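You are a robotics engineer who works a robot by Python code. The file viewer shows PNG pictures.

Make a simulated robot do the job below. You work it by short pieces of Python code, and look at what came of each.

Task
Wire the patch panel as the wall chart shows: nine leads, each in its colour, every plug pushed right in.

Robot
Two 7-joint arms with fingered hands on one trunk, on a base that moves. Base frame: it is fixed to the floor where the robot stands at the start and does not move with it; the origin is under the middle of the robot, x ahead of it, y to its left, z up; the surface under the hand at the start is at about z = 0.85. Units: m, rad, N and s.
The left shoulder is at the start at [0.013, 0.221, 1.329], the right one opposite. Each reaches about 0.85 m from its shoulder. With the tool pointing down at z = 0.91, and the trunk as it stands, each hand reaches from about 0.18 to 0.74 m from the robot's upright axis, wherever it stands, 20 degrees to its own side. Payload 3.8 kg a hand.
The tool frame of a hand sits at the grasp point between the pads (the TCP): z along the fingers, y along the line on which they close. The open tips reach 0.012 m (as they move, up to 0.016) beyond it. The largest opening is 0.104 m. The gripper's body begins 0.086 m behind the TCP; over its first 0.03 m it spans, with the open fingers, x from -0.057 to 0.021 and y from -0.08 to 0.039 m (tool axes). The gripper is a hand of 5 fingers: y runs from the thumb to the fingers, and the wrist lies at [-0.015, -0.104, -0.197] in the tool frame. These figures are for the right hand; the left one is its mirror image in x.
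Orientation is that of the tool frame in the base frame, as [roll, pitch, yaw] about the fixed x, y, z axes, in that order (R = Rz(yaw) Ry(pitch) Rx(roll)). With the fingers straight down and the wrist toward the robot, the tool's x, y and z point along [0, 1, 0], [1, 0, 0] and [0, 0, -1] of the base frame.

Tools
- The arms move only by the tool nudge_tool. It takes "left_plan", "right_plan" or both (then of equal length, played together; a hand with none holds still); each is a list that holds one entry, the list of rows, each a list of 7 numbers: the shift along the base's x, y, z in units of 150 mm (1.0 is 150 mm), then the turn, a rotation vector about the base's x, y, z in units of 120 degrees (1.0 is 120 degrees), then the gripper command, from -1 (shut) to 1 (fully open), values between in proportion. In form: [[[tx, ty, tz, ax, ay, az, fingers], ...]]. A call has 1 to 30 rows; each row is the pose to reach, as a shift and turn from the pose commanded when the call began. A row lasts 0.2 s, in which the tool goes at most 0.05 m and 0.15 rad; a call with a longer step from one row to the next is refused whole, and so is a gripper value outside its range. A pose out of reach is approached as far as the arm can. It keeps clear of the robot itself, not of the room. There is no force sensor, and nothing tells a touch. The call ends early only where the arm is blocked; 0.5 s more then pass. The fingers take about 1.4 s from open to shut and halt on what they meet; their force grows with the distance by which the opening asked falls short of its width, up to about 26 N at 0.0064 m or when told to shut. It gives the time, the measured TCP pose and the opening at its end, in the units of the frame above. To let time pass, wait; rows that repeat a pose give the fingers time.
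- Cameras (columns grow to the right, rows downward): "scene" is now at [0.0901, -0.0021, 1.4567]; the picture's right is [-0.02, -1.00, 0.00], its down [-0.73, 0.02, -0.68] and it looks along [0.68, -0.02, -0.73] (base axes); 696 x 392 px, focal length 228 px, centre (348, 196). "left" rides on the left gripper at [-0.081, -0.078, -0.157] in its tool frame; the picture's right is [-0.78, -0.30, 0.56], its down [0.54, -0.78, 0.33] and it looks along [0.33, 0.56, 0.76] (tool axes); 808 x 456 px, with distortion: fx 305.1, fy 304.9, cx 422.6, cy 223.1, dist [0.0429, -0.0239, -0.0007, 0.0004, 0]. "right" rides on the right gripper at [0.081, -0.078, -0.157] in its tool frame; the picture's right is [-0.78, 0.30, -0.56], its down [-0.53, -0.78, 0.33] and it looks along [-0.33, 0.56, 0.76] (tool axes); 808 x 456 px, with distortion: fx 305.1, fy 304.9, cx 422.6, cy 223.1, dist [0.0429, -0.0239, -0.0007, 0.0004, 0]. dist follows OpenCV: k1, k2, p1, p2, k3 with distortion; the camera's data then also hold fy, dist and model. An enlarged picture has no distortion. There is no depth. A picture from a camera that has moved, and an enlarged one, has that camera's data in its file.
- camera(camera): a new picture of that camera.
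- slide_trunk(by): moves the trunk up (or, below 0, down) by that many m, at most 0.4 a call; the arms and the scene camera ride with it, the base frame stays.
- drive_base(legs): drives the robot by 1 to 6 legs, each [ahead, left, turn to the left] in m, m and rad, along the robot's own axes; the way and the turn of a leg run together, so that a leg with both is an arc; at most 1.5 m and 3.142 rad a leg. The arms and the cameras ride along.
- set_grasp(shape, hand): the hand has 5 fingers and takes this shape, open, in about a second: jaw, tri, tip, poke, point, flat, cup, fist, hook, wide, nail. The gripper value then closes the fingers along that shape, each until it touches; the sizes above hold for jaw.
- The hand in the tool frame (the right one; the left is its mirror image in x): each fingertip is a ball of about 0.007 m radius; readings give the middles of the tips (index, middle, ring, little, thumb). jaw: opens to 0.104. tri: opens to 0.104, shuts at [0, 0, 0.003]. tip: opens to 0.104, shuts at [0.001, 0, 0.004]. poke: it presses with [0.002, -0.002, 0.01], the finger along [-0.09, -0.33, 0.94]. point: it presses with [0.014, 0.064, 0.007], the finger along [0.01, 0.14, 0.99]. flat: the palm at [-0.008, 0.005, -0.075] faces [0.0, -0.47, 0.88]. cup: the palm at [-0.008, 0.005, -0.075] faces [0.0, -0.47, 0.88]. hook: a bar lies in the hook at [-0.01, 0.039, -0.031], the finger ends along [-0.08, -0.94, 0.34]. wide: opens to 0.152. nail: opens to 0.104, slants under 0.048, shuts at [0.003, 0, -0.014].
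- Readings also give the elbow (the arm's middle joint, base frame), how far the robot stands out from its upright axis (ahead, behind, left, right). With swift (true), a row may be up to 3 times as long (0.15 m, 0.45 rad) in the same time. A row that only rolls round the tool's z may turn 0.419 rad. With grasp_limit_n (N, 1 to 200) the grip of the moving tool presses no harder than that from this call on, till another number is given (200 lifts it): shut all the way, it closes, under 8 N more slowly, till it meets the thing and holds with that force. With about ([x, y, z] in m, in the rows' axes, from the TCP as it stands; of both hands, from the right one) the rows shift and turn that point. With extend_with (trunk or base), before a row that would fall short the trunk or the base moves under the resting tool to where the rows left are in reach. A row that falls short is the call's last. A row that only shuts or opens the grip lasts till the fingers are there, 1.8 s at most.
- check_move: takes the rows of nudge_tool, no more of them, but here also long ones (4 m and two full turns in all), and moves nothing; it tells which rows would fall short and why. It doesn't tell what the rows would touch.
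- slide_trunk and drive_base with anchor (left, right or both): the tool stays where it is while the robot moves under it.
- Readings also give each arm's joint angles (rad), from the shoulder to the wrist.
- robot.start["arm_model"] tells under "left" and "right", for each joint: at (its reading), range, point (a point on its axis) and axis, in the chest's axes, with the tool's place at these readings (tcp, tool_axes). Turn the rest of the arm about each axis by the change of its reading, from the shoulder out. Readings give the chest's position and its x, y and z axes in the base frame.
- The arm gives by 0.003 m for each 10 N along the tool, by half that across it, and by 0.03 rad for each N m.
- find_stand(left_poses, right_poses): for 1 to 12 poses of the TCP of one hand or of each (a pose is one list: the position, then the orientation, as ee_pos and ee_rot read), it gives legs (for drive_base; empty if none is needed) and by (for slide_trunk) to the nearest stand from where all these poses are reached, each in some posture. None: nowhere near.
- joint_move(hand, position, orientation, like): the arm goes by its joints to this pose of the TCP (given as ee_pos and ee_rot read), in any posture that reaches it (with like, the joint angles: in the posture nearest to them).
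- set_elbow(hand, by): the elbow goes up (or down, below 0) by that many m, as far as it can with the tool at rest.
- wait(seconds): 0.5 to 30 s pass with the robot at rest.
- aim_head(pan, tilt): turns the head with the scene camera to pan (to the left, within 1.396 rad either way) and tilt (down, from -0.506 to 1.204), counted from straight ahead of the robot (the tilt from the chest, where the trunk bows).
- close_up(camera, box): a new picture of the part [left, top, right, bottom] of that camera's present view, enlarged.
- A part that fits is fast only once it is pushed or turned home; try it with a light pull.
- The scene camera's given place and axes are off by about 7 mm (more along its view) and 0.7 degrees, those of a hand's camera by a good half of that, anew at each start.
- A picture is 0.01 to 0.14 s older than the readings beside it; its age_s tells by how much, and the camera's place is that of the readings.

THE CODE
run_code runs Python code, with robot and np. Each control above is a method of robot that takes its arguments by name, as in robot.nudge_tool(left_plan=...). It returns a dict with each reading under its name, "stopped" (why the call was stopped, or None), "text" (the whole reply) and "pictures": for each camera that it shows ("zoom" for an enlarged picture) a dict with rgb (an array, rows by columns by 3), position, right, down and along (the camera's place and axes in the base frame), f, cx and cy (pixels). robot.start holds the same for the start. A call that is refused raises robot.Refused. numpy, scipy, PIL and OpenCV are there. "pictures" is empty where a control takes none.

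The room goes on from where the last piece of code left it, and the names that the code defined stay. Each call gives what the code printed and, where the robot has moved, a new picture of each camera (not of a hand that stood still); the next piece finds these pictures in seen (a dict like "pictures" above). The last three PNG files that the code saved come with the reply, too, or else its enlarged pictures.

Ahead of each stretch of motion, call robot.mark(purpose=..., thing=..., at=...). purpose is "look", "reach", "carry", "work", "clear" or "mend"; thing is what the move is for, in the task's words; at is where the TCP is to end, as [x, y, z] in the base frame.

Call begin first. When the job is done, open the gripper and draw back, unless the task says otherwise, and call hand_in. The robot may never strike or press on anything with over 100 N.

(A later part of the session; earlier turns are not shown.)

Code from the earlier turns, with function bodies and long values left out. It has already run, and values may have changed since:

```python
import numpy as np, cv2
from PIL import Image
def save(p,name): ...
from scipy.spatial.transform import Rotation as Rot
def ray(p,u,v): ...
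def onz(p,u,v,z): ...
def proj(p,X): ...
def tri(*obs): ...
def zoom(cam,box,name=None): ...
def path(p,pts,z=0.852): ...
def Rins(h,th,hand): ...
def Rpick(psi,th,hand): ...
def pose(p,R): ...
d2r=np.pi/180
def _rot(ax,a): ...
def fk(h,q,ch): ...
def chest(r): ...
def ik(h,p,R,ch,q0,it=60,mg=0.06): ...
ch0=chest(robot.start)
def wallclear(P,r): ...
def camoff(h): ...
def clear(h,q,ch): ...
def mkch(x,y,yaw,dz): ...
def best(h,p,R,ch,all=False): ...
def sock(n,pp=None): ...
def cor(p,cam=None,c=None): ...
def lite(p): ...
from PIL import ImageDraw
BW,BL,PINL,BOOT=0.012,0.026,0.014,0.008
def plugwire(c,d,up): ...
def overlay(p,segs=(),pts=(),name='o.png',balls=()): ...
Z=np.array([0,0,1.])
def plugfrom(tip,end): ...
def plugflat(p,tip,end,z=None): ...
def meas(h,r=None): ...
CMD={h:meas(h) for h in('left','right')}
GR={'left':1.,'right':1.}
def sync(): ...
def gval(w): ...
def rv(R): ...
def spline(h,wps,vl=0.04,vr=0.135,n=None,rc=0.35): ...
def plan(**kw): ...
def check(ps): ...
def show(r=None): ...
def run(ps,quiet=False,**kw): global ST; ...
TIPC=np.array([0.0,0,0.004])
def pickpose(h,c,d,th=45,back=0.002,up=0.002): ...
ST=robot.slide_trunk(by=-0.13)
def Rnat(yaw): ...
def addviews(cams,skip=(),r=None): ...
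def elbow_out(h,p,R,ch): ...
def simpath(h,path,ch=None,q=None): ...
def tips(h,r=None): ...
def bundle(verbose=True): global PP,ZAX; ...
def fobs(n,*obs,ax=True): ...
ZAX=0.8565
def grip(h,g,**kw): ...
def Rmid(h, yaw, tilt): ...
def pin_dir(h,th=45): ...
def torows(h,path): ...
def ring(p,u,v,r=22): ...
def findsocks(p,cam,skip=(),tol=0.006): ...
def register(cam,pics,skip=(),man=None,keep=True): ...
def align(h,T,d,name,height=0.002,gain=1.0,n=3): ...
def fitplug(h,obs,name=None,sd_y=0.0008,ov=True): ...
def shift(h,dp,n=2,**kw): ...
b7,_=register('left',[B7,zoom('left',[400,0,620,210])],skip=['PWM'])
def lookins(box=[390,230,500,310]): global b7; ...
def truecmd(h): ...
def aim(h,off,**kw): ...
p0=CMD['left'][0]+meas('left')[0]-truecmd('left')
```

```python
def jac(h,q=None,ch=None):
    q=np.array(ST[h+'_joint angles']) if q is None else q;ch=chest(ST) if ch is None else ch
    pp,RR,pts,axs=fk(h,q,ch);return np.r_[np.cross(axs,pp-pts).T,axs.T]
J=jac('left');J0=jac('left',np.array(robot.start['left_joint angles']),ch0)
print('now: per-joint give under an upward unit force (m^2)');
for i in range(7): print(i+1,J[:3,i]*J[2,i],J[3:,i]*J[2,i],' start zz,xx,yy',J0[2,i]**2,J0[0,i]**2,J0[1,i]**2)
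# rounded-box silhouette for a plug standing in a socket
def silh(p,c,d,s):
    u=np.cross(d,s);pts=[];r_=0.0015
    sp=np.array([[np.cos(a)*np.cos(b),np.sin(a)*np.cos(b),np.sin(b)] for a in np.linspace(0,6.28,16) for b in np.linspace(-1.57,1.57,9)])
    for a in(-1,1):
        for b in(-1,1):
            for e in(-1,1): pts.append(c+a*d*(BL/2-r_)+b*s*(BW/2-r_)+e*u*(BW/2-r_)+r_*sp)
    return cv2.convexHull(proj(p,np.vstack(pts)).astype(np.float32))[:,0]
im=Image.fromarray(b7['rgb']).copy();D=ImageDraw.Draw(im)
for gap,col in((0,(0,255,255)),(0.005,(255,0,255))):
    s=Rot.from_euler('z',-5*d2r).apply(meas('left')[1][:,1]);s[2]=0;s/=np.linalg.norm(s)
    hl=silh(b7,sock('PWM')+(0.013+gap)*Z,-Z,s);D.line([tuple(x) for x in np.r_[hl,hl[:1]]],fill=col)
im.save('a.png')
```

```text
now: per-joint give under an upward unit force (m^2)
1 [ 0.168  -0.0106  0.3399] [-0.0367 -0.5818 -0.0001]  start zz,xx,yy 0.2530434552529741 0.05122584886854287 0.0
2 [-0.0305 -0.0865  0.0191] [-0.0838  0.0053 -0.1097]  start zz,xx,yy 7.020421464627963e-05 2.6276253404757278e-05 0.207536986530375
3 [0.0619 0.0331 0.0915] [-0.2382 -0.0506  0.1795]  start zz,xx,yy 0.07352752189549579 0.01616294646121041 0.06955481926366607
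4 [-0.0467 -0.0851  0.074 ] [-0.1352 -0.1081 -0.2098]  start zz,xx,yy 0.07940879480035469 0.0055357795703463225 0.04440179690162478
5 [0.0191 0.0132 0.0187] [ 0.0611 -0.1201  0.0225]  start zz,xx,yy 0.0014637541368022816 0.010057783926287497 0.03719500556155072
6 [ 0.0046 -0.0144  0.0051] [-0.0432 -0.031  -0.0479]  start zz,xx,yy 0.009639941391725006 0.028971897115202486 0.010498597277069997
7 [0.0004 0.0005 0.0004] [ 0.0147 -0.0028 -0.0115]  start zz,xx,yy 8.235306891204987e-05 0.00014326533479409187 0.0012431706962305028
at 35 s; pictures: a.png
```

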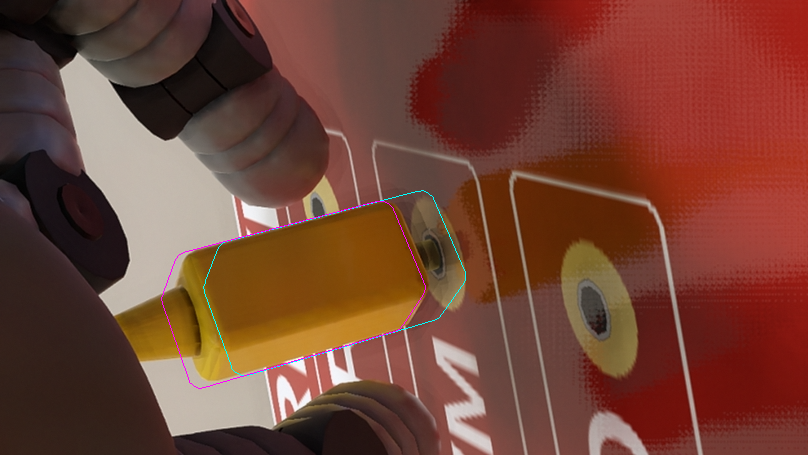

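```python
robot.mark(purpose='work',thing='press the yellow plug home in DRIVER PWM',at=list(map(float,sock('PWM')+0.018*Z)))
shift('left',[0,0,0.009],n=2,quiet=True) if False else run(plan(left=[(CMD['left'][0]+[0,0,0.009],None,None)],n=2),quiet=True)
grip('left',-1)
lookins();Image.open('a.png').save('b.png');print(ST['left_fingertips'],truecmd('left')-meas('left')[0])
p0=CMD['left'][0].copy();R_=CMD['left'][1]
c0=p0+[-0.0015,0.004,-0.016]
path=[(p0+(c0-p0)*f,R_,-1) for f in(.33,.66,1)]+[(c0+0.003*np.array([np.cos(a_),np.sin(a_),0]),R_,-1) for a_ in np.linspace(0,2*np.pi,6,endpoint=False)]+[(c0,R_,-1)]
run({'left':path})
lookins();print(ST['left_fingertips'],truecmd('left')-meas('left')[0])
```

```text
left pos [0.7863 0.0148 0.9131] err mm [1.1 1.  0.5] rot err [0.002 0.004 0.001] gap 0.007 q [1.021, 0.22, -1.108, 1.471, 0.164, -1.197, -0.079] elbow [0.4611, 0.3024, 1.029]
right pos [ 0.6079 -0.1702  0.9652] err mm [-0.1  0.3  0. ] rot err [-0.    -0.001  0.001] gap 0.1039 q [-0.6, 2.211, 0.508, 2.278, 1.019, -0.84, 1.485] elbow [0.3162, -0.3969, 1.3202]
t 37.1 stopped None chest [0.1647, 0.0589, 1.1976]
left [['DGND'], ['A', 'B', 'C', 'D', 'V5', 'V6']] dx [-0.9  0.8 -0.5 -0.3 -0.7 -0.7] rms mm 0.015
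[-1.7428  0.1394 -7.6611]
[[-0.0004, 0.0097, 0.0041], [0.0089, -0.0036, -0.0522], [0.0248, -0.0075, -0.0605], [0.0348, -0.0083, -0.0664], [-0.0007, -0.01, 0.0026]] [-0.0001 -0.0005  0.0012]
left pos [0.7853 0.0156 0.9068] err mm [ 1.6 -2.2 10.2] rot err [-0.003 -0.013 -0.005] gap 0.0069 q [1.018, 0.234, -1.129, 1.475, 0.152, -1.171, -0.054] elbow [0.461, 0.3042, 1.0292]
right pos [ 0.6064 -0.1709  0.9658] err mm [-1.6 -0.4  0.6] rot err [-0.    -0.002  0.001] gap 0.1039 q [-0.599, 2.21, 0.508, 2.279, 1.021, -0.84, 1.485] elbow [0.3162, -0.3969, 1.3202]
t 39.5 stopped None chest [0.1633, 0.0589, 1.1974]
left [['DGND'], ['A', 'B', 'C', 'D', 'V5', 'V6']] dx [-1.9 -0.4 -0.8  0.1 -0.5 -0.5] rms mm 0.018
[ -2.1805   0.3223 -13.766 ]
[[-0.0007, 0.011, 0.0041], [0.0083, -0.0019, -0.0588], [0.0256, -0.0041, -0.0663], [0.0373, -0.0059, -0.0712], [0.0005, -0.0099, 0.0021]] [-0.0008  0.0024 -0.0088]
at 40 s; pictures: scene, left, b.png, a.png
```

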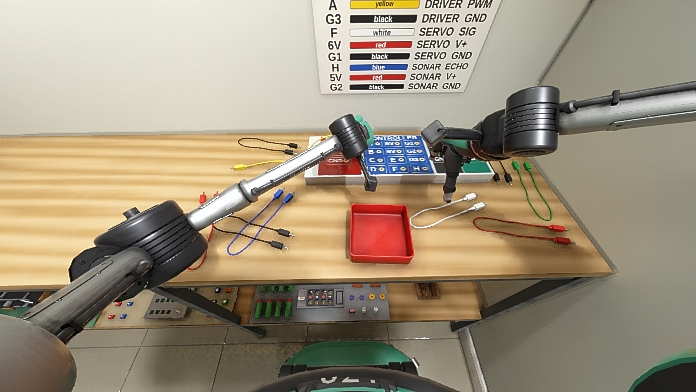

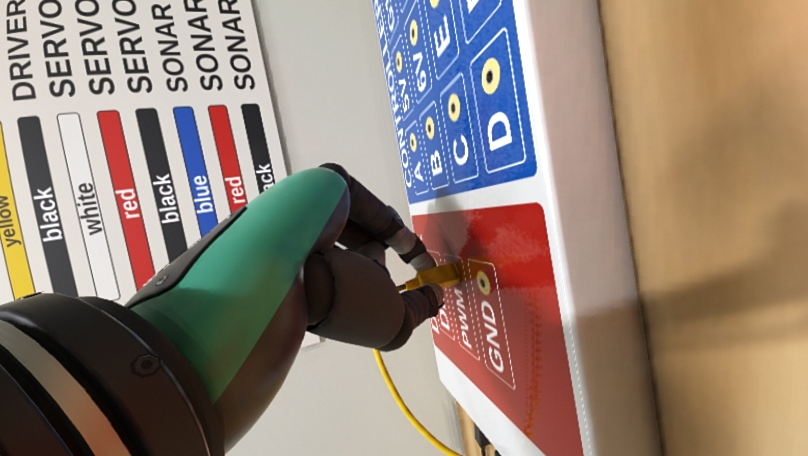

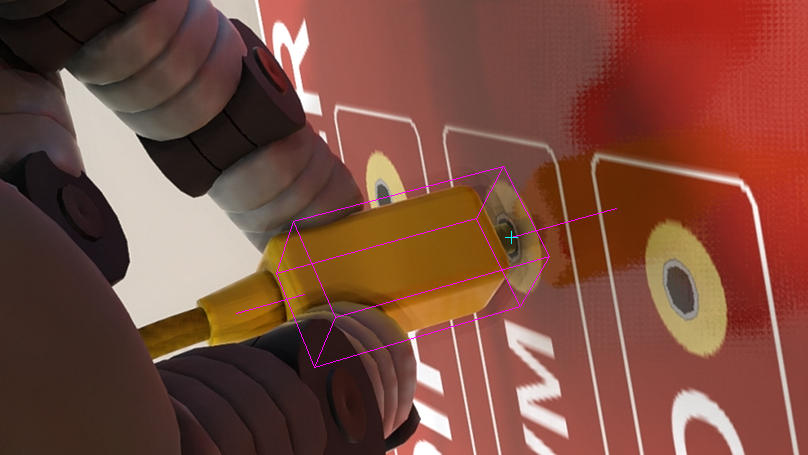

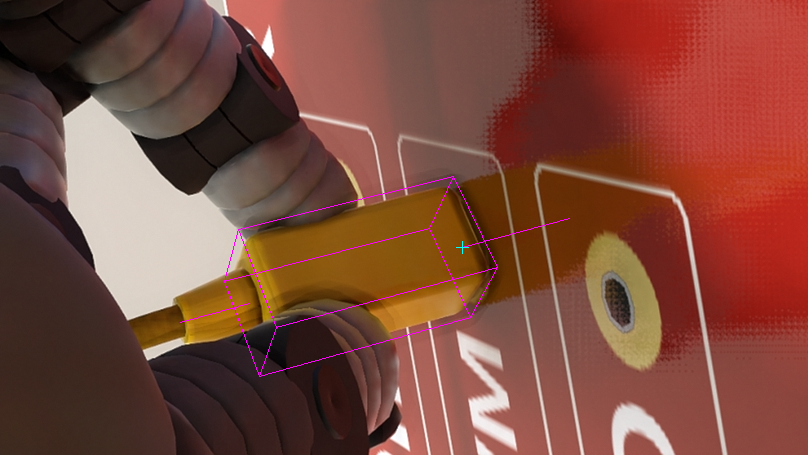

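```python
aim('left',[0,0,0.005],n=3)
lookins();print(ST['left_fingertips'],truecmd('left')-meas('left')[0])
```

```text
left pos [0.7864 0.0152 0.9091] err mm [ 1.8 -0.2 -1.2] rot err [ 0.004  0.004 -0.002] gap 0.0066 q [1.025, 0.232, -1.122, 1.48, 0.171, -1.192, -0.068] elbow [0.4584, 0.301, 1.0317]
right pos [ 0.6085 -0.1701  0.9656] err mm [0.5 0.4 0.4] rot err [-0.    -0.001  0.001] gap 0.1039 q [-0.597, 2.21, 0.508, 2.279, 1.021, -0.841, 1.484] elbow [0.3162, -0.3969, 1.3202]
t 40.5 stopped None chest [0.1666, 0.0588, 1.1976]
left [['DGND'], ['A', 'B', 'C', 'D', 'V5', 'V6']] dx [-0.6 -0.2  0.5  1.3 -1.   0.4] rms mm 0.017
[ -2.3081   1.6284 -11.2432]
[[-0.0007, 0.011, 0.0041], [0.0083, -0.0019, -0.0588], [0.0256, -0.0041, -0.0663], [0.0373, -0.0059, -0.0712], [-0.0008, -0.0097, 0.0021]] [-0.0012  0.0007  0.0025]
at 41 s; pictures: scene, a.png
```

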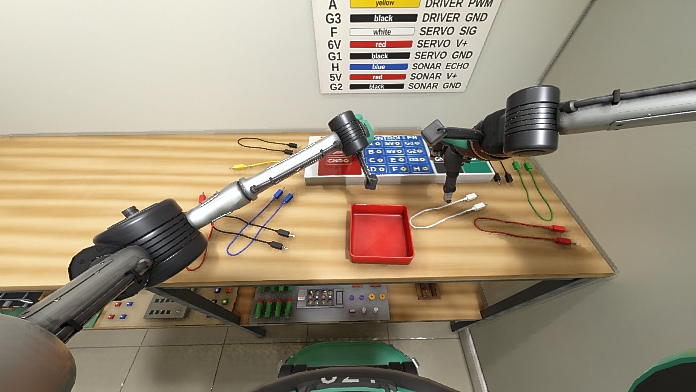

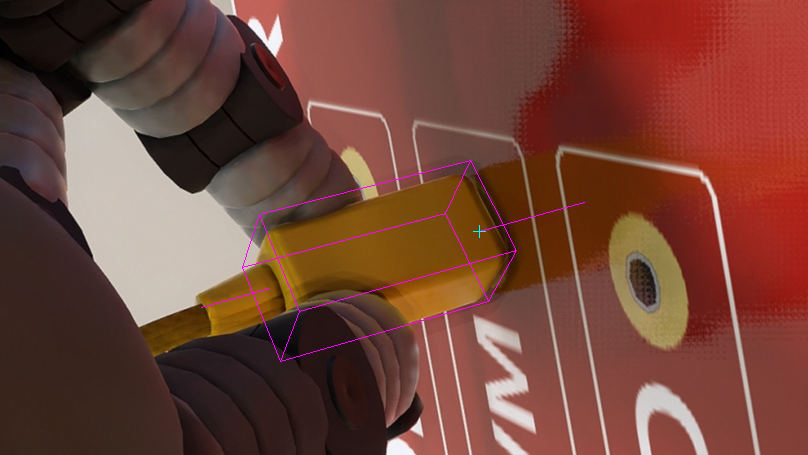

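```python
bundle()
S=cor(zoom('scene',[215,125,331,190],'a.png'),'scene')
```

```text
left 12 2 rms mm 0.028 [-0.2146  0.7941 -0.0118 -0.7098  0.2698 -0.0547]
left 12 6 rms mm 0.017 [-0.2146  0.7941 -0.0118 -0.7098  0.2698 -0.0547]
right 13 2 rms mm 0.019 [-0.0632  0.5893 -0.7279 -0.3929  0.0953 -0.7983]
right 13 12 rms mm 0.023 [-0.0632  0.5893 -0.7279 -0.3929  0.0953 -0.7983]
left 14 2 rms mm 0.023 [ 0.2937  0.4619 -0.4855  0.458  -0.2181 -0.3264]
left 14 6 rms mm 0.034 [ 0.2937  0.4619 -0.4855  0.458  -0.2181 -0.3264]
left 15 1 rms mm 0.011 [-0.6657 -0.478   0.2615  0.3522 -0.02   -0.212 ]
left 15 6 rms mm 0.03 [-0.6657 -0.478   0.2615  0.3522 -0.02   -0.212 ]
left 16 1 rms mm 0.024 [-0.828  -0.4407 -0.4221  0.0837 -0.2819 -0.6188]
left 16 6 rms mm 0.031 [-0.828  -0.4407 -0.4221  0.0837 -0.2819 -0.6188]
extra left [ 0.6948 -0.8892]
PP [ 0.8244  0.0134  0.8858 -0.0603  0.035   0.0942  0.1522  0.2102  0.2941  0.3683] 
sd [0.6824 0.4045 0.7175 1.4161] ZAX 0.8564220166771184 0.0009592892486967799
scene [-0.9662 -3.9048 -2.5178  0.8801 -6.1049 -2.0241] [0.9756 0.9049 1.1912 1.302  1.401  1.3686]
left [ 0.0821 -1.0068  2.2555 -3.4179 -4.6141  2.1965] [0.5103 0.4136 0.8344 1.317  0.9773 0.9337]
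right [-1.3557 -1.0088 -6.003  -1.6318 -5.0913  3.1887] [0.7324 0.6194 0.9377 1.2367 1.0714 1.3369]
at 41 s; pictures: a.png
```

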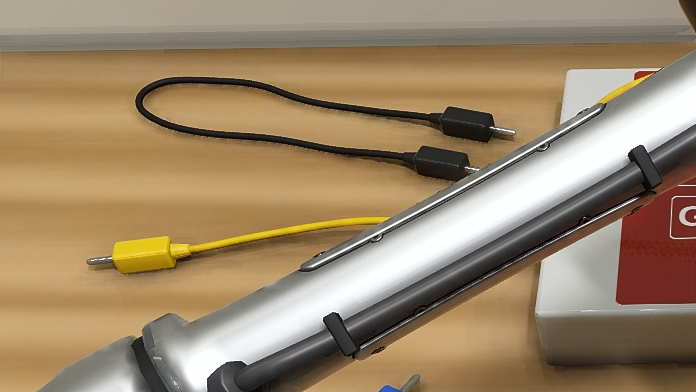

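```python
y2=plugflat(S,(86,262),(189,250))
def opt_release(h,w=0.022):
    CMD[h]=(CMD[h][0],CMD[h][1]);grip(h,gval(w),quiet=True)
park=np.array([0.62,0.35,1.06])
robot.mark(purpose='clear',thing='yellow plug in DRIVER PWM',at=list(map(float,park)))
opt_release('left');sync()
p0,R_=CMD['left']
ps=plan(left=[(p0-0.07*R_[:,2],None,None),(p0+[-0.09,0.05,0.12],None,None),(park,Rnat(-55),gval(0.02))])
print(check(ps)[0][:60],simpath('left',ps['left'])[-1])
run(ps)
pp_,Rp=pickpose('right',*y2)
robot.mark(purpose='reach',thing='yellow lead, second plug',at=list(map(float,pp_)))
ST=robot.drive_base(legs=[[0.0,0.14,0.0]]);sync();show()
ps=plan(right=[([0.70,0.2,0.98],Rot.from_rotvec(0.6*rv(Rp@CMD['right'][1].T)).as_matrix()@CMD['right'][1],gval(0.02)),(pp_+0.03*Z,Rp,None)])
o=simpath('right',ps['right']);print(check(ps)[0][:100],o[-1],min(x[2] for x in o))
zoom('scene',[330,105,446,180],'a.png')
```

```text
centre [0.7837 0.3223 0.8564] heading 95.0 len 0.0474
every row is in reach
left fingertips at the last pose, as n (array([ 0.4561,  1.1228,  0.0736,  1.9563,  1.6124, -1.5596, -0.4336]), 0.0, np.float64(0.1988887337550599), array([0.3061, 0.5375, 1.0875]))
left pos [0.6218 0.3466 1.0604] err mm [ 1.8 -3.4  0.4] rot err [ 0.001 -0.002 -0.002] gap 0.0205 q [0.468, 1.094, 0.079, 1.957, 1.59, -1.583, -0.431] elbow [0.308, 0.5321, 1.082]
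right pos [ 0.6078 -0.1705  0.9659] err mm [-0.1 -0.1 -0.1] rot err [0. 0. 0.] gap 0.1039 q [-0.599, 2.21, 0.508, 2.279, 1.021, -0.84, 1.485] elbow [0.3162, -0.3969, 1.3202]
t 45.5 stopped None chest [0.1644, 0.0601, 1.1969]
left pos [0.6326 0.4826 1.0603] err mm [0. 0. 0.] rot err [0. 0. 0.] gap 0.0205 q [0.469, 1.093, 0.077, 1.955, 1.59, -1.583, -0.431] elbow [0.32, 0.6692, 1.0841]
right pos [ 0.6159 -0.035   0.9661] err mm [0. 0. 0.] rot err [0. 0. 0.] gap 0.1039 q [-0.599, 2.21, 0.508, 2.279, 1.021, -0.84, 1.485] elbow [0.3171, -0.2636, 1.3194]
t 47.3 stopped None chest [0.1739, 0.1961, 1.1964]
right hand would fall short: row 7, 8, 9, 10, 11, 12 (row 7: joint 1, 2 at its end (1 is at the shou (array([-1.0919,  2.5056,  0.8782,  1.9579,  0.3588, -0.2984,  2.5225]), 0.18275691878327727, np.float64(0.1560667008774283), array([ 0.4246, -0.1979,  1.2693])) 0.12298839561304147
at 47 s; pictures: scene, right, left, a.png
```

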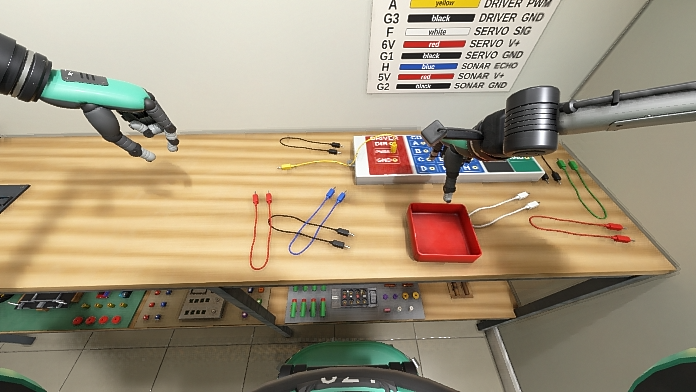

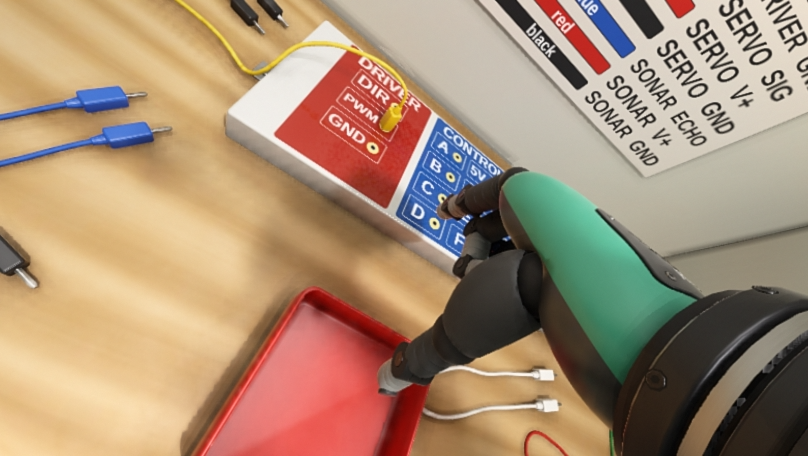

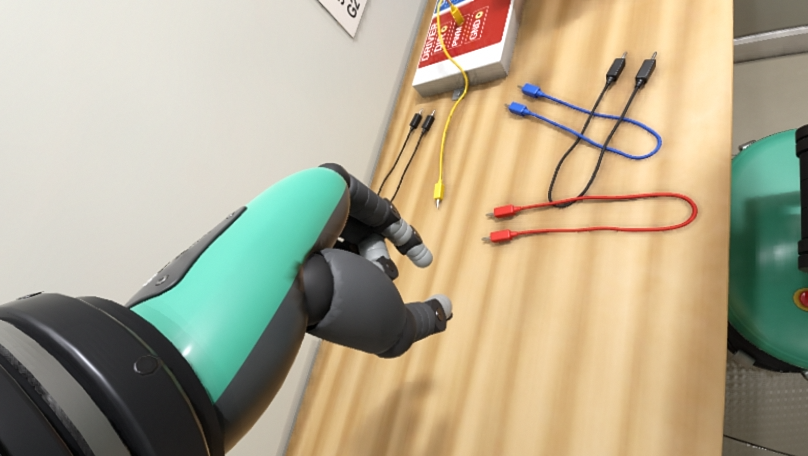

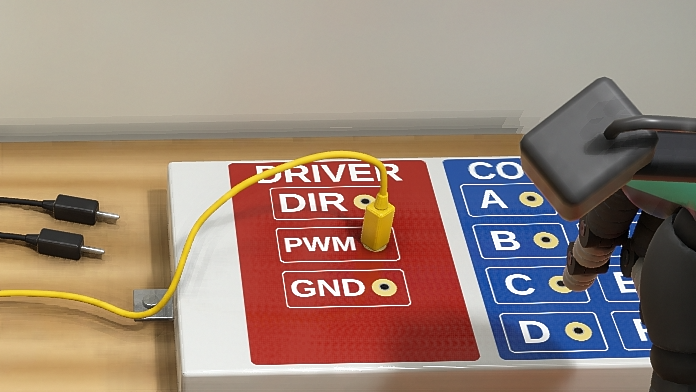

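```python
ch=chest(ST);q0=np.array(ST['right_joint angles'])
for c_,q in best('right',pp_,Rp,ch,True): print(round(c_,3),q.round(2),fk('right',q,ch)[2][3])
pre=np.array([0.75,0.26,0.99])
sols=best('right',pre,Rp,ch,True)
for c_,q in sols:
    P=[fk('right',q0+(q-q0)*f,ch) for f in np.linspace(0,1,11)]
    print(round(c_,3),q.round(2),'elbow',P[-1][2][3],'min tcp z',round(min(x[0][2] for x in P),3),'max x',round(max(x[0][0] for x in P),3),'clear',round(min(clear('right',q0+(q-q0)*f,ch) for f in np.linspace(0,1,11)),3))
```

```text
0.075 [ 0.88  0.01 -0.85  1.05  0.84 -0.68  0.7 ] [ 0.4191 -0.0234  0.9998]
0.066 [ 0.82 -0.04 -0.73  1.05  0.77 -0.72  0.62] [ 0.4103 -0.0097  0.991 ]
0.058 [ 0.76 -0.12 -0.58  1.05  0.68 -0.78  0.53] [0.3999 0.0091 0.9829]
0.043 [ 0.67 -0.33 -0.23  1.05  0.45 -0.89  0.3 ] [0.379  0.0604 0.9792]
0.042 [ 0.67 -0.34 -0.21  1.05  0.44 -0.9   0.28] [0.378  0.064  0.9798]
0.042 [ 0.67 -0.34 -0.21  1.05  0.44 -0.9   0.28] [0.378  0.064  0.9798]
0.081 [ 0.89  0.23 -0.74  1.55  0.83 -1.02  0.91] elbow [ 0.4158 -0.09    1.0064] min tcp z 0.899 max x 0.763 clear 0.065
0.074 [ 0.85  0.19 -0.69  1.55  0.79 -1.05  0.87] elbow [ 0.4118 -0.08    0.9989] min tcp z 0.896 max x 0.763 clear 0.058
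0.051 [ 0.74  0.02 -0.49  1.55  0.65 -1.18  0.72] elbow [ 0.3952 -0.0338  0.9756] min tcp z 0.881 max x 0.761 clear 0.032
0.042 [ 0.66 -0.16 -0.31  1.56  0.5  -1.27  0.56] elbow [0.38   0.0154 0.9667] min tcp z 0.869 max x 0.76 clear 0.017
0.035 [ 0.62 -0.31 -0.17  1.55  0.38 -1.34  0.43] elbow [0.3692 0.056  0.9695] min tcp z 0.86 max x 0.759 clear 0.016
0.034 [ 0.62 -0.33 -0.16  1.55  0.37 -1.34  0.42] elbow [0.3683 0.0595 0.9702] min tcp z 0.859 max x 0.759 clear 0.015
at 47 s; pictures: none, as the robot has not moved
```

```python
ST=robot.set_elbow(hand='right',by=-0.28);sync();show()
S=cor(zoom('scene',[260,125,376,190],'a.png'),'scene')
ps=plan(right=[([0.68,0.14,0.99],Rot.from_rotvec(0.6*rv(Rp@CMD['right'][1].T)).as_matrix()@CMD['right'][1],gval(0.02)),(pp_+0.03*Z,Rp,None)])
o=simpath('right',ps['right']);ck=check(ps)[0];print(ck[:100],o[-1],min(x[2] for x in o))
if ck.startswith('every'):
    run(ps)
    B1=zoom('right',[330,230,465,330],'b.png');b1=cor(B1,'right')
    overlay(b1,plugwire(*y2,Z),balls=[(t,.007) for t in tips('right')],name='b.png')
```

```text
left pos [0.6316 0.4817 1.061 ] err mm [0. 0. 0.] rot err [0. 0. 0.] gap 0.0205 q [0.476, 1.093, 0.079, 1.955, 1.592, -1.588, -0.428] elbow [0.3202, 0.6656, 1.0813]
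right pos [ 0.6152 -0.0351  0.966 ] err mm [0. 0. 0.] rot err [0. 0. 0.] gap 0.1039 q [-1.133, 1.95, 1.114, 2.281, 0.953, -1.119, 1.262] elbow [0.3088, -0.2985, 1.2238]
t 48.8 stopped None chest [0.1742, 0.1945, 1.1951]
right hand would fall short: row 8, 9, 10, 11, 12 (row 8: joint 1, 2 at its end (1 is at the shoulde (array([-1.0919,  2.5056,  0.8736,  1.9321,  0.3829, -0.2531,  2.4961]), 0.18165107022131385, np.float64(0.15627219640862985), array([ 0.425 , -0.1998,  1.2668])) 0.1361222305965613
at 49 s; pictures: scene, a.png
```

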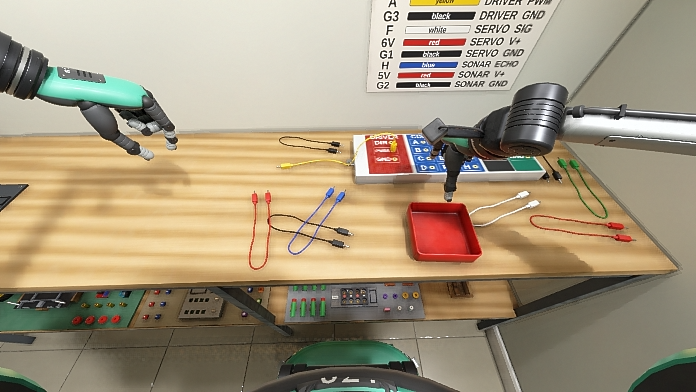

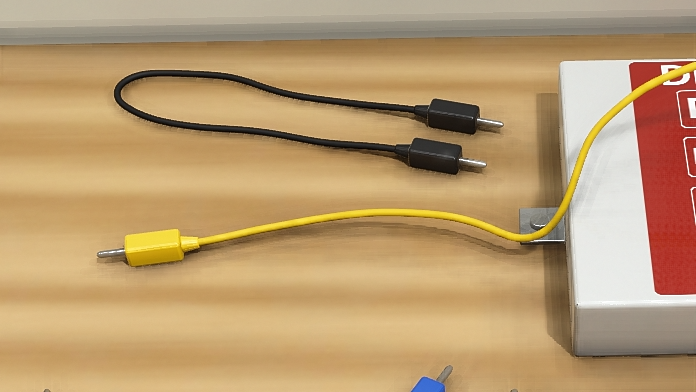

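```python
y2=plugflat(S,(97,255),(199,243));pp_,Rp=pickpose('right',*y2)
ch=chest(ST);q0=np.array(ST['right_joint angles'])
def jsim(h,q0,q,ch,n=21):
    P=[fk(h,q0+(q-q0)*f,ch) for f in np.linspace(0,1,n)]
    return np.array([x[0] for x in P]),np.array([x[0]+x[1]@camoff(h) for x in P]),min(clear(h,q0+(q-q0)*f,ch) for f in np.linspace(0,1,n))
for pre in([0.75,0.28,1.02],[0.70,0.25,1.08],[0.66,0.15,1.08]):
  for seed in([0.9,0.25,-0.75,1.55,0.83,-1.02,0.91],[1.1,0.4,-1.05,1.55,1.0,-0.9,1.1]):
    q,e=ik('right',np.array(pre),Rp,ch,seed);P,C,c_=jsim('right',q0,q,ch)
    print(pre,e,q.round(2),'low',P[P[:,2].argmin()],'cam',C[:,2].min().round(3),round(c_,3))
```

```text
centre [0.7837 0.3223 0.8564] heading 94.7 len 0.0478
[0.75, 0.28, 1.02] 0.0 [ 0.96  0.18 -0.76  1.55  0.8  -1.07  0.98] low [ 0.6931 -0.1384  0.8725] cam 1.06 0.051
[0.75, 0.28, 1.02] 0.0 [ 1.16  0.34 -1.04  1.55  0.95 -0.9   1.15] low [ 0.6924 -0.1473  0.8967] cam 1.083 0.089
[0.7, 0.25, 1.08] 0.0 [ 0.96  0.29 -0.69  1.82  0.84 -1.25  1.1 ] low [ 0.6578 -0.1562  0.9287] cam 1.116 0.062
[0.7, 0.25, 1.08] 0.0 [ 1.19  0.48 -0.97  1.82  1.   -1.05  1.27] low [ 0.6626 -0.156   0.9542] cam 1.123 0.11
[0.66, 0.15, 1.08] 0.0 [ 0.81  0.59 -0.51  2.06  1.05 -1.27  1.04] low [ 0.6163 -0.0367  0.9664] cam 1.123 0.086
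[0.66, 0.15, 1.08] 0.0 [ 1.07  0.84 -0.84  2.06  1.2  -1.01  1.17] low [ 0.6163 -0.0367  0.9664] cam 1.123 0.121
at 49 s; pictures: none, as the robot has not moved
```

```python
ST=robot.joint_move(hand='right',position=[0.66,0.15,1.08],orientation=pose([0,0,0],Rp)[3:],like=[0.95,0.72,-0.68,2.06,1.12,-1.13,1.1]);sync();show()
ps=plan(right=[(pp_+0.03*Z,Rp,gval(0.02))])
o=simpath('right',ps['right']);ck=check(ps)[0];print(ck[:100],o[-1],min(x[2] for x in o))
if ck.startswith('every') and not ST['stopped']:
    run(ps)
    B1=zoom('right',[330,230,465,330]);b1=cor(B1,'right')
    overlay(b1,plugwire(*y2,Z),balls=[(t,.007) for t in tips('right')],name='b.png')
```

```text
left pos [0.6313 0.4819 1.0605] err mm [0. 0. 0.] rot err [0. 0. 0.] gap 0.0205 q [0.464, 1.098, 0.073, 1.955, 1.592, -1.576, -0.433] elbow [0.3174, 0.6643, 1.0846]
right pos [0.6597 0.1501 1.0793] err mm [0. 0. 0.] rot err [0. 0. 0.] gap 0.1039 q [1.14, 0.88, -0.941, 2.058, 1.23, -0.939, 1.19] elbow [0.3684, -0.2475, 1.1113]
t 53.2 stopped None chest [0.1731, 0.1954, 1.1975]
every row is in reach
right fingertips at the last pose, as now bent (base frame): [[0.842, 0.324, 0 (array([ 1.0974,  0.1481, -1.2074,  1.1218,  0.9956, -0.5738,  0.9819]), 0.0, np.float64(0.11013567576769429), array([ 0.4488, -0.0609,  1.046 ])) 0.10250964941972235
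left pos [0.6313 0.4818 1.0607] err mm [ 0.  -0.1  0.2] rot err [0. 0. 0.] gap 0.0205 q [0.466, 1.098, 0.073, 1.955, 1.593, -1.576, -0.433] elbow [0.3208, 0.6685, 1.0826]
right pos [0.7832 0.3181 0.8913] err mm [-0.9  0.6  0. ] rot err [0.001 0.002 0.001] gap 0.024 q [1.1, 0.15, -1.213, 1.127, 0.995, -0.572, 0.988] elbow [0.4481, -0.063, 1.0467]
t 55.5 stopped None chest [0.1733, 0.1953, 1.1971]
at 55 s; pictures: scene, right, b.png
```

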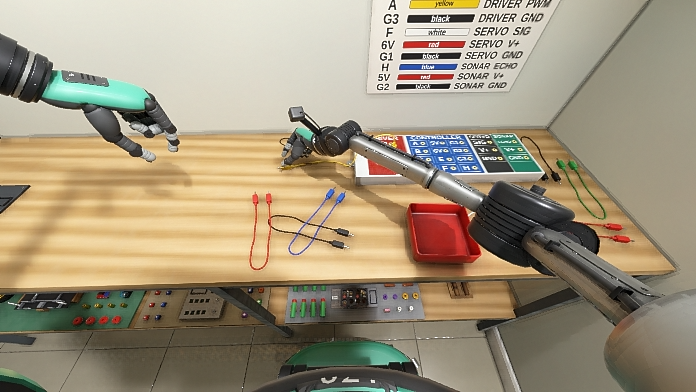

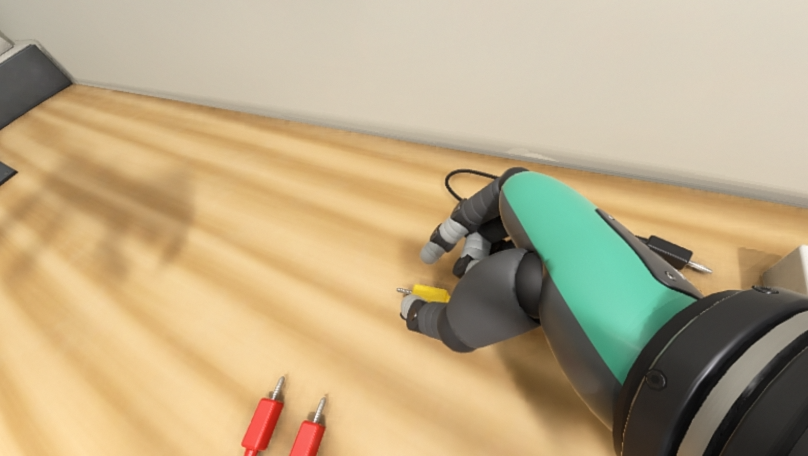

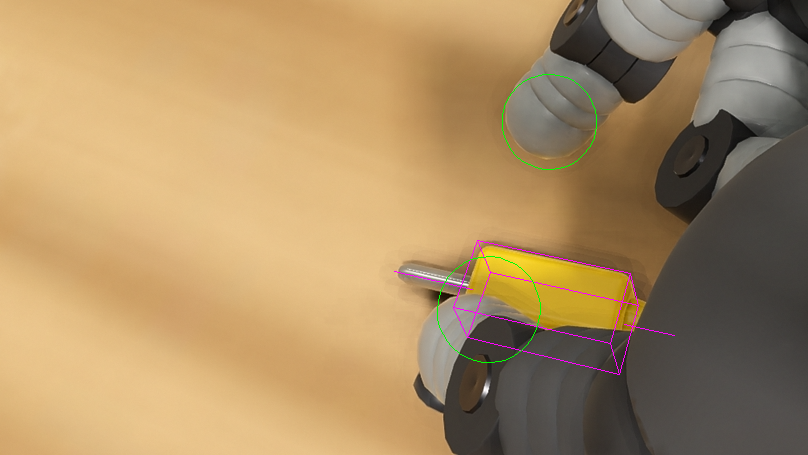

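```python
def spline(h,wps,vl=0.04,vr=0.135,n=None,rc=0.35):
    """wps: (pos,R,grip or None); corner-rounded path, eased at both ends; the grip changes at the start of its leg"""
    P=[CMD[h][0]];Rs=[CMD[h][1]];G=[GR[h]]
    for p,R,g in wps:
        P.append(np.array(p,float) if p is not None else P[-1]);Rs.append(R if R is not None else Rs[-1]);G.append(G[-1] if g is None else g)
    L=[max(np.linalg.norm(P[i+1]-P[i])/vl,np.linalg.norm(rv(Rs[i+1]@Rs[i].T))/vr,0.3) for i in range(len(P)-1)]
    C=np.r_[0,np.cumsum(L)];T=C[-1]
    def lin(s):
        s=min(max(s,0),T);i=min(np.searchsorted(C,s,'right')-1,len(L)-1);f=(s-C[i])/L[i]
        return P[i]+f*(P[i+1]-P[i]),Rot.from_rotvec(f*rv(Rs[i+1]@Rs[i].T)).as_matrix()@Rs[i],G[i+1]
    def sm(s):
        w=min(1.0,s,max(T-s,0))*rc*2;xs=[lin(s+w*k) for k in(-1,-.5,0,.5,1)]
        return np.mean([x[0] for x in xs],0),Rot.from_matrix([x[1] for x in xs]).mean().as_matrix(),xs[2][2]
    N=max(int(np.ceil(T+(1 if T>2 else 0))),1)
    if n: N=max(n,N)
    v=np.ones(N)
    if N>2: v[0]=v[-1]=0.5
    return [sm(s) for s in np.cumsum(v)/v.sum()*T]
def truesync(h):
    CMD[h]=(truecmd(h),CMD[h][1])
c=onz(b1,398,271,ZAX)-y2[1]*0.027;print(c,truecmd('right')-meas('right')[0])
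pp_,Rp=pickpose('right',c,y2[1],back=0.004,up=0.0015)
truesync('right')
run(plan(right=[(pp_,Rp,None)],vl=0.015))
B2=zoom('right',[350,230,485,330]);b2=cor(B2,'right');print(ST['right_fingertips'],tips('right'))
overlay(b2,plugwire(c,y2[1],Z),balls=[(t,.007) for t in tips('right')],name='b.png')
```

```text
[0.784  0.3218 0.8564] [ 0.0013 -0.0008  0.0009]
left pos [0.6305 0.4814 1.0605] err mm [-0.8 -0.5  0. ] rot err [ 0.001 -0.002  0.   ] gap 0.0205 q [0.466, 1.098, 0.075, 1.955, 1.593, -1.576, -0.433] elbow [0.3208, 0.6685, 1.0826]
right pos [0.786  0.3166 0.8631] err mm [1.5 1.7 2.3] rot err [ 0.003 -0.002  0.   ] gap 0.0172 q [1.063, 0.122, -1.218, 1.044, 1.033, -0.508, 0.908] elbow [0.4442, -0.0527, 1.0373]
t 56.7 stopped None chest [0.1726, 0.1951, 1.1971]
[[0.0001, 0.0169, 0.0038], [-0.0092, -0.0036, -0.0469], [-0.0252, -0.0068, -0.0553], [-0.0368, -0.008, -0.0616], [0.0006, -0.0176, 0.0024]] (array([0.8026, 0.3207, 0.8605]), array([0.7683, 0.3173, 0.8618]))
at 57 s; pictures: scene, right, b.png
```

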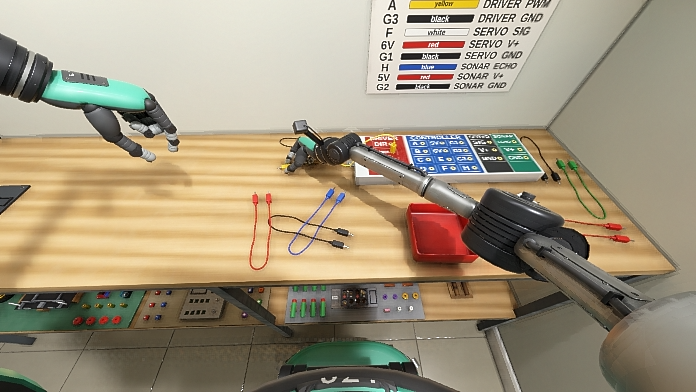

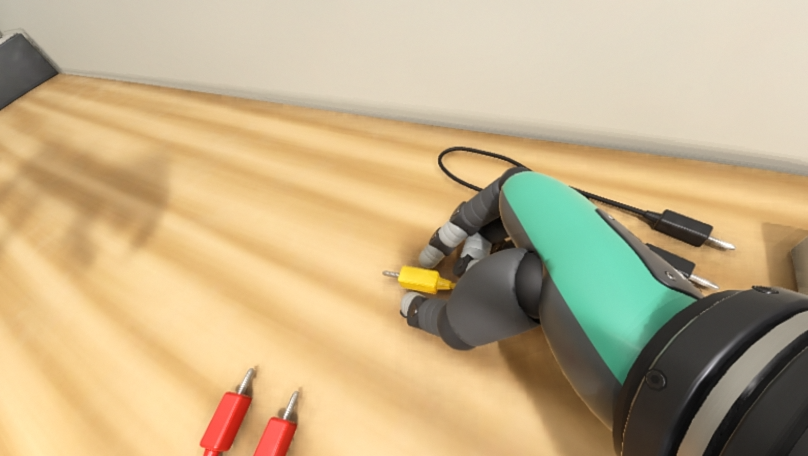

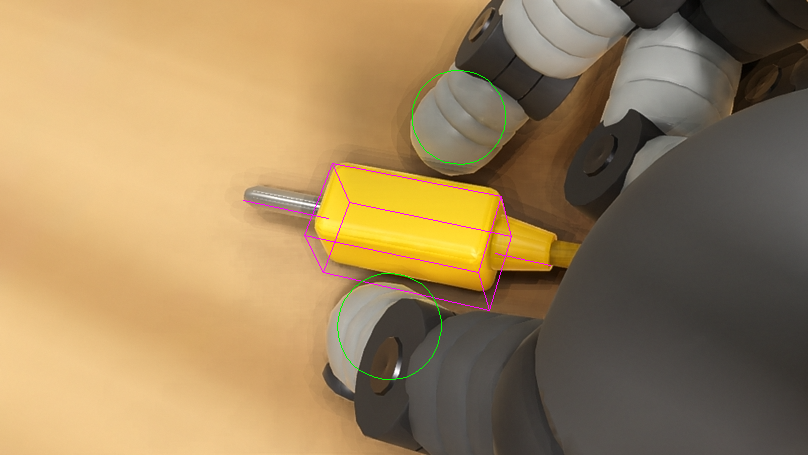

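```python
shift('right',[0,0,-0.002],n=1)
grip('right',-1)
B3=zoom('right',[350,230,485,330],'a.png');print(ST['right_fingertips'],tips('right'))
```

```text
left pos [0.6303 0.4816 1.0603] err mm [-1.  -0.3 -0.2] rot err [ 0.001 -0.002  0.   ] gap 0.0205 q [0.466, 1.098, 0.075, 1.955, 1.593, -1.576, -0.433] elbow [0.3208, 0.6685, 1.0826]
right pos [0.7861 0.3164 0.8628] err mm [1.6 1.5 4. ] rot err [ 0.006 -0.003 -0.002] gap 0.0201 q [1.061, 0.122, -1.218, 1.044, 1.033, -0.504, 0.904] elbow [0.4442, -0.0527, 1.0373]
t 57.4 stopped None chest [0.1726, 0.1946, 1.1972]
left pos [0.6307 0.4814 1.0603] err mm [-0.6 -0.5 -0.2] rot err [ 0.001 -0.002  0.   ] gap 0.0205 q [0.466, 1.098, 0.075, 1.955, 1.593, -1.576, -0.433] elbow [0.3214, 0.6682, 1.0838]
right pos [0.7852 0.3162 0.8617] err mm [0.7 1.3 2.9] rot err [ 0.006 -0.006 -0.002] gap 0.0088 q [1.061, 0.124, -1.216, 1.047, 1.028, -0.503, 0.909] elbow [0.4418, -0.0539, 1.0374]
t 58.1 stopped None chest [0.1729, 0.1944, 1.1972]
[[0.0012, 0.0129, 0.0052], [-0.0092, -0.0036, -0.0469], [-0.0252, -0.0068, -0.0553], [-0.0368, -0.008, -0.0616], [0.0012, -0.0131, 0.0025]] (array([0.7977, 0.3217, 0.859 ]), array([0.7719, 0.3178, 0.8607]))
at 58 s; pictures: scene, right, a.png
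```

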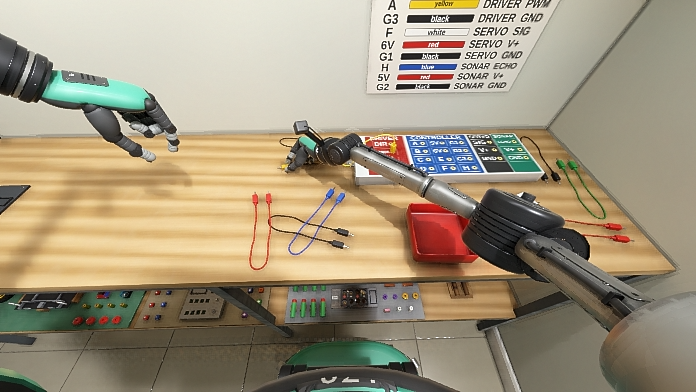

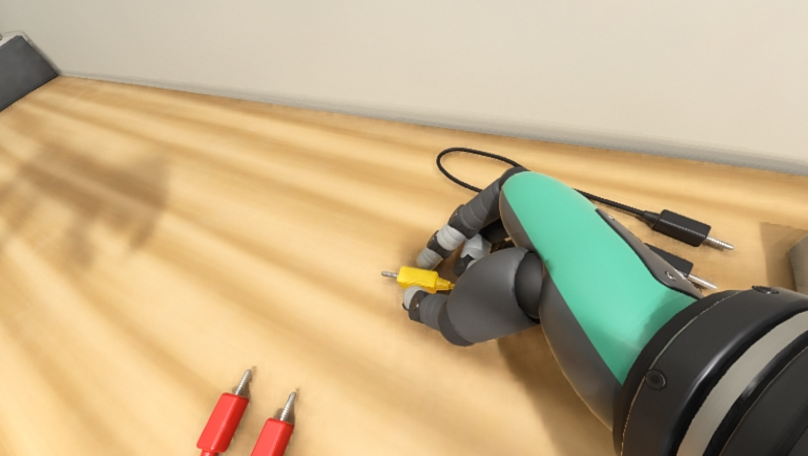

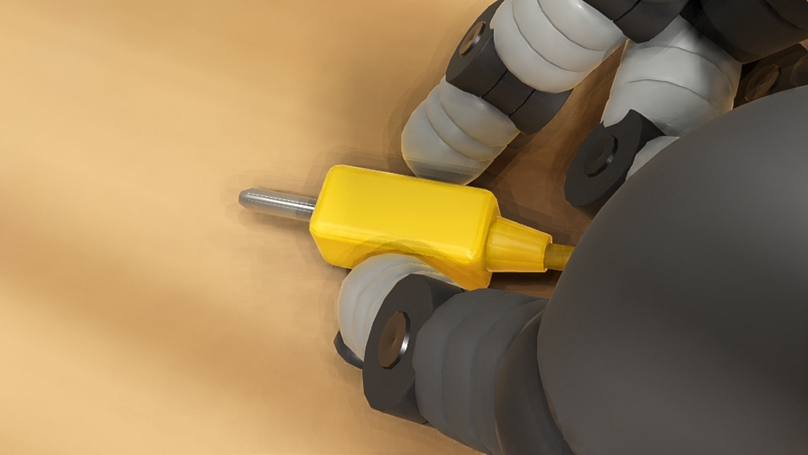

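```python
def hoverpose(h,name,hh,th=45,height=0.012,gl=0.030):
    Ri=Rins(hh*d2r,th*d2r,h);return sock(name)+height*Z-Ri@(TIPC+gl*pin_dir(h,th)),Ri
robot.mark(purpose='carry',thing='yellow lead to CONTROLLER A',at=list(map(float,sock('A')+0.02*Z)))
p0=CMD['right'][0];hov,Ri=hoverpose('right','A',0)
ps=plan(right=[(p0+0.045*Z,None,None),([0.79,0.17,1.0],Rmid('right',20,0),None),(hov+[0,0.03,0.05],Rins(-20*d2r,35*d2r,'right'),None),(hov,Ri,None)])
o=simpath('right',ps['right']);ck=check(ps)[0];print(len(o),ck[:100],o[-1],min(x[2] for x in o))
def boxat(cam,X,w,p=None):
    p=robot.camera(camera=cam)['pictures'][cam] if p is None else p
    H,W=p['rgb'].shape[:2];u,v=proj(cor(p,cam),X);hgt=w*H/W
    l=min(max(u-w/2,0),W-w);t=min(max(v-hgt/2,0),H-hgt);return [l,t,l+w,t+hgt]
PICS={}
def views(h,name,others=('scene',),skip=(),keep=True):
    """registered enlarged pictures of the pin over a socket"""
    out=[];X=sock(name)+0.02*Z
    for k,cam in enumerate((h,)+tuple(others)):
        full=robot.camera(camera=cam)['pictures'][cam]
        w=135 if cam!='scene' else 116
        ps_=[zoom(cam,boxat(cam,X,w,full))]
        if cam==h: ps_+=[zoom(cam,[380,0,808,230]),zoom(cam,[380,226,808,456])] if h=='left' else [zoom(cam,[0,0,440,240]),zoom(cam,[0,216,440,456])]
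        else: ps_+=[zoom(cam,boxat(cam,sock('E'),230 if cam=='scene' else 400,full))]
        q=register(cam,ps_,skip=skip,keep=keep)[0];out.append(q);overlay(q,[],[sock(name)],'abc'[k]+'.png')
    return out
if ck.startswith('every'):
    run(ps);vo,vs=views('right','A',skip=['PWM'])
```

```text
19 every row is in reach
right fingertips at the last pose, as now bent (base frame): [[0.819, -0.068,  (array([ 1.1762,  0.9044, -1.1661,  1.3216,  1.9518, -0.7227, -1.8764]), 0.0, np.float64(0.09939164820059757), array([ 0.3663, -0.2536,  1.1096])) 0.09757785207113007
left pos [0.631  0.4816 1.0602] err mm [-0.3 -0.3 -0.3] rot err [0. 0. 0.] gap 0.0205 q [0.473, 1.101, 0.075, 1.955, 1.597, -1.58, -0.429] elbow [0.3219, 0.6675, 1.08]
right pos [ 0.8153 -0.0809  0.9295] err mm [-0.6 -0.2 -1.2] rot err [ 0.003  0.    -0.005] gap 0.0044 q [1.169, 0.913, -1.154, 1.335, 1.941, -0.724, -1.862] elbow [0.3638, -0.2534, 1.1068]
t 62.5 stopped None chest [0.1734, 0.196, 1.1965]
right [['A'], ['DIR', 'DGND', 'C', 'D'], ['A', 'B', 'V5', 'V6', 'E', 'F']] dx [-0.5  1.1 -0.4 -0.9  1.2 -0.9] rms mm 0.025
scene [['DGND', 'A', 'B', 'C', 'V5', 'V6', 'E', 'G1', 'G2', 'G3'], ['DGND', 'A', 'B', 'D', 'V5', 'V6', 'E', 'F', 'G2', 'G3', 'H']] dx [-0.1  0.3 -0.7  0.6  0.2  0.2] rms mm 0.042
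at 62 s; pictures: scene, right, a.png, b.png
```

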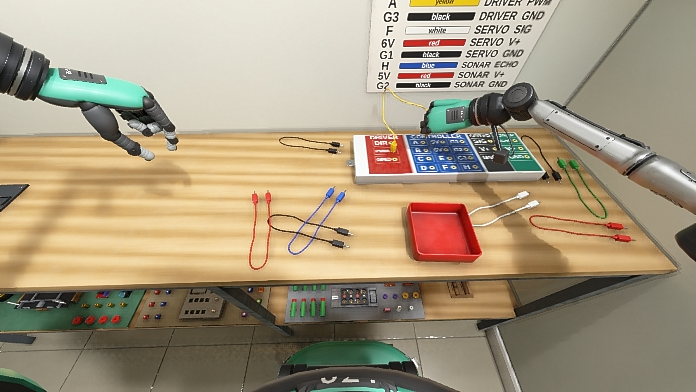

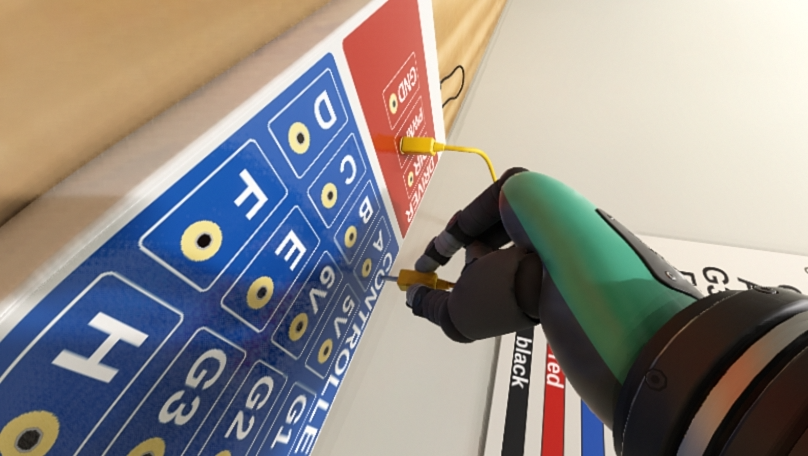

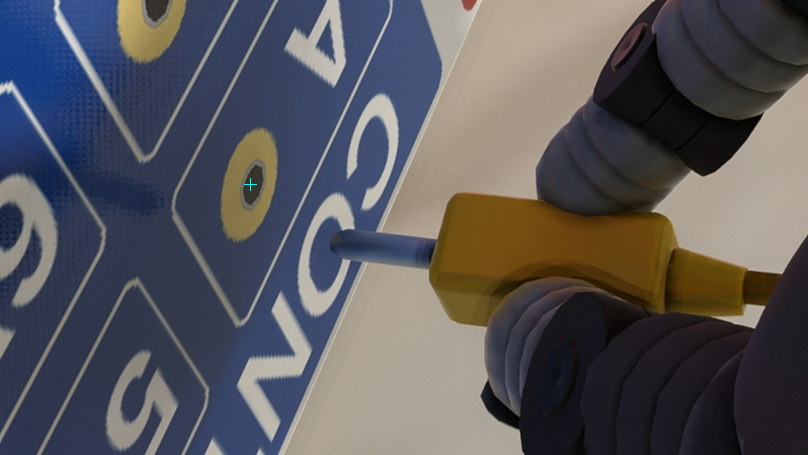

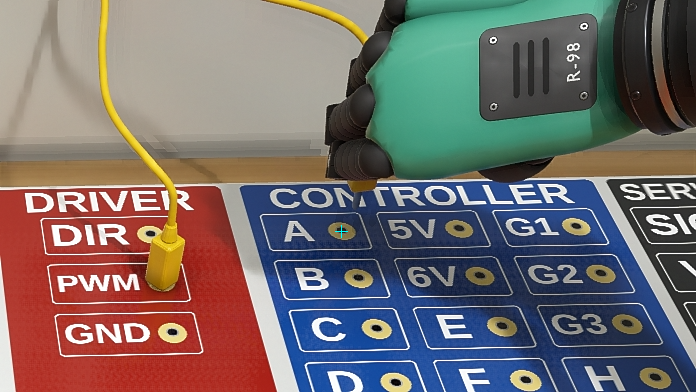

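```python
def crop(p,uv,r=40,k=8,gain=True):
    """magnified patch as a picture with its own camera data"""
    u0=int(uv[0]-r);v0=int(uv[1]-r*0.6);u0=max(u0,0);v0=max(v0,0)
    s=p['rgb'][v0:v0+int(1.2*r),u0:u0+2*r].astype(np.float32)
    if gain:
        lo,hi=np.percentile(s,0.5),np.percentile(s,97);s=np.clip((s-lo)/(hi-lo+1e-6),0,1)**0.75*255
    q=dict(p);q['rgb']=np.clip(cv2.resize(s,None,fx=k,fy=k,interpolation=cv2.INTER_CUBIC),0,255).astype(np.uint8)
    q['f']=p['f']*k;q['cx']=(p['cx']-u0)*k;q['cy']=(p['cy']-v0)*k;return q
T,d=fitplug('right',[(vo,0,(330,243)),(vo,.048,(745,288)),(vo,None,(434,253))],name='A',ov=False)
vs2=crop(vs,proj(vs,T));overlay(vs2,[],[T],'b.png')
```

```text
tip [ 0.8194 -0.0853  0.8981] dir [ 0.0687 -0.0683 -0.9953] tilt deg 5.6 | tool tip [ 0.0193 -0.0044  0.0251] dir [ 0.6546 -0.0704  0.7527] grip from tip 0.0288 off 0.0004 0.0003 res [ 0.3 -0.4 -0.4 -0.  -0.4 -1.8  0.5  0.1  0.2]
offset mm [ 0.61 -4.61 12.27]
at 62 s; pictures: b.png
```

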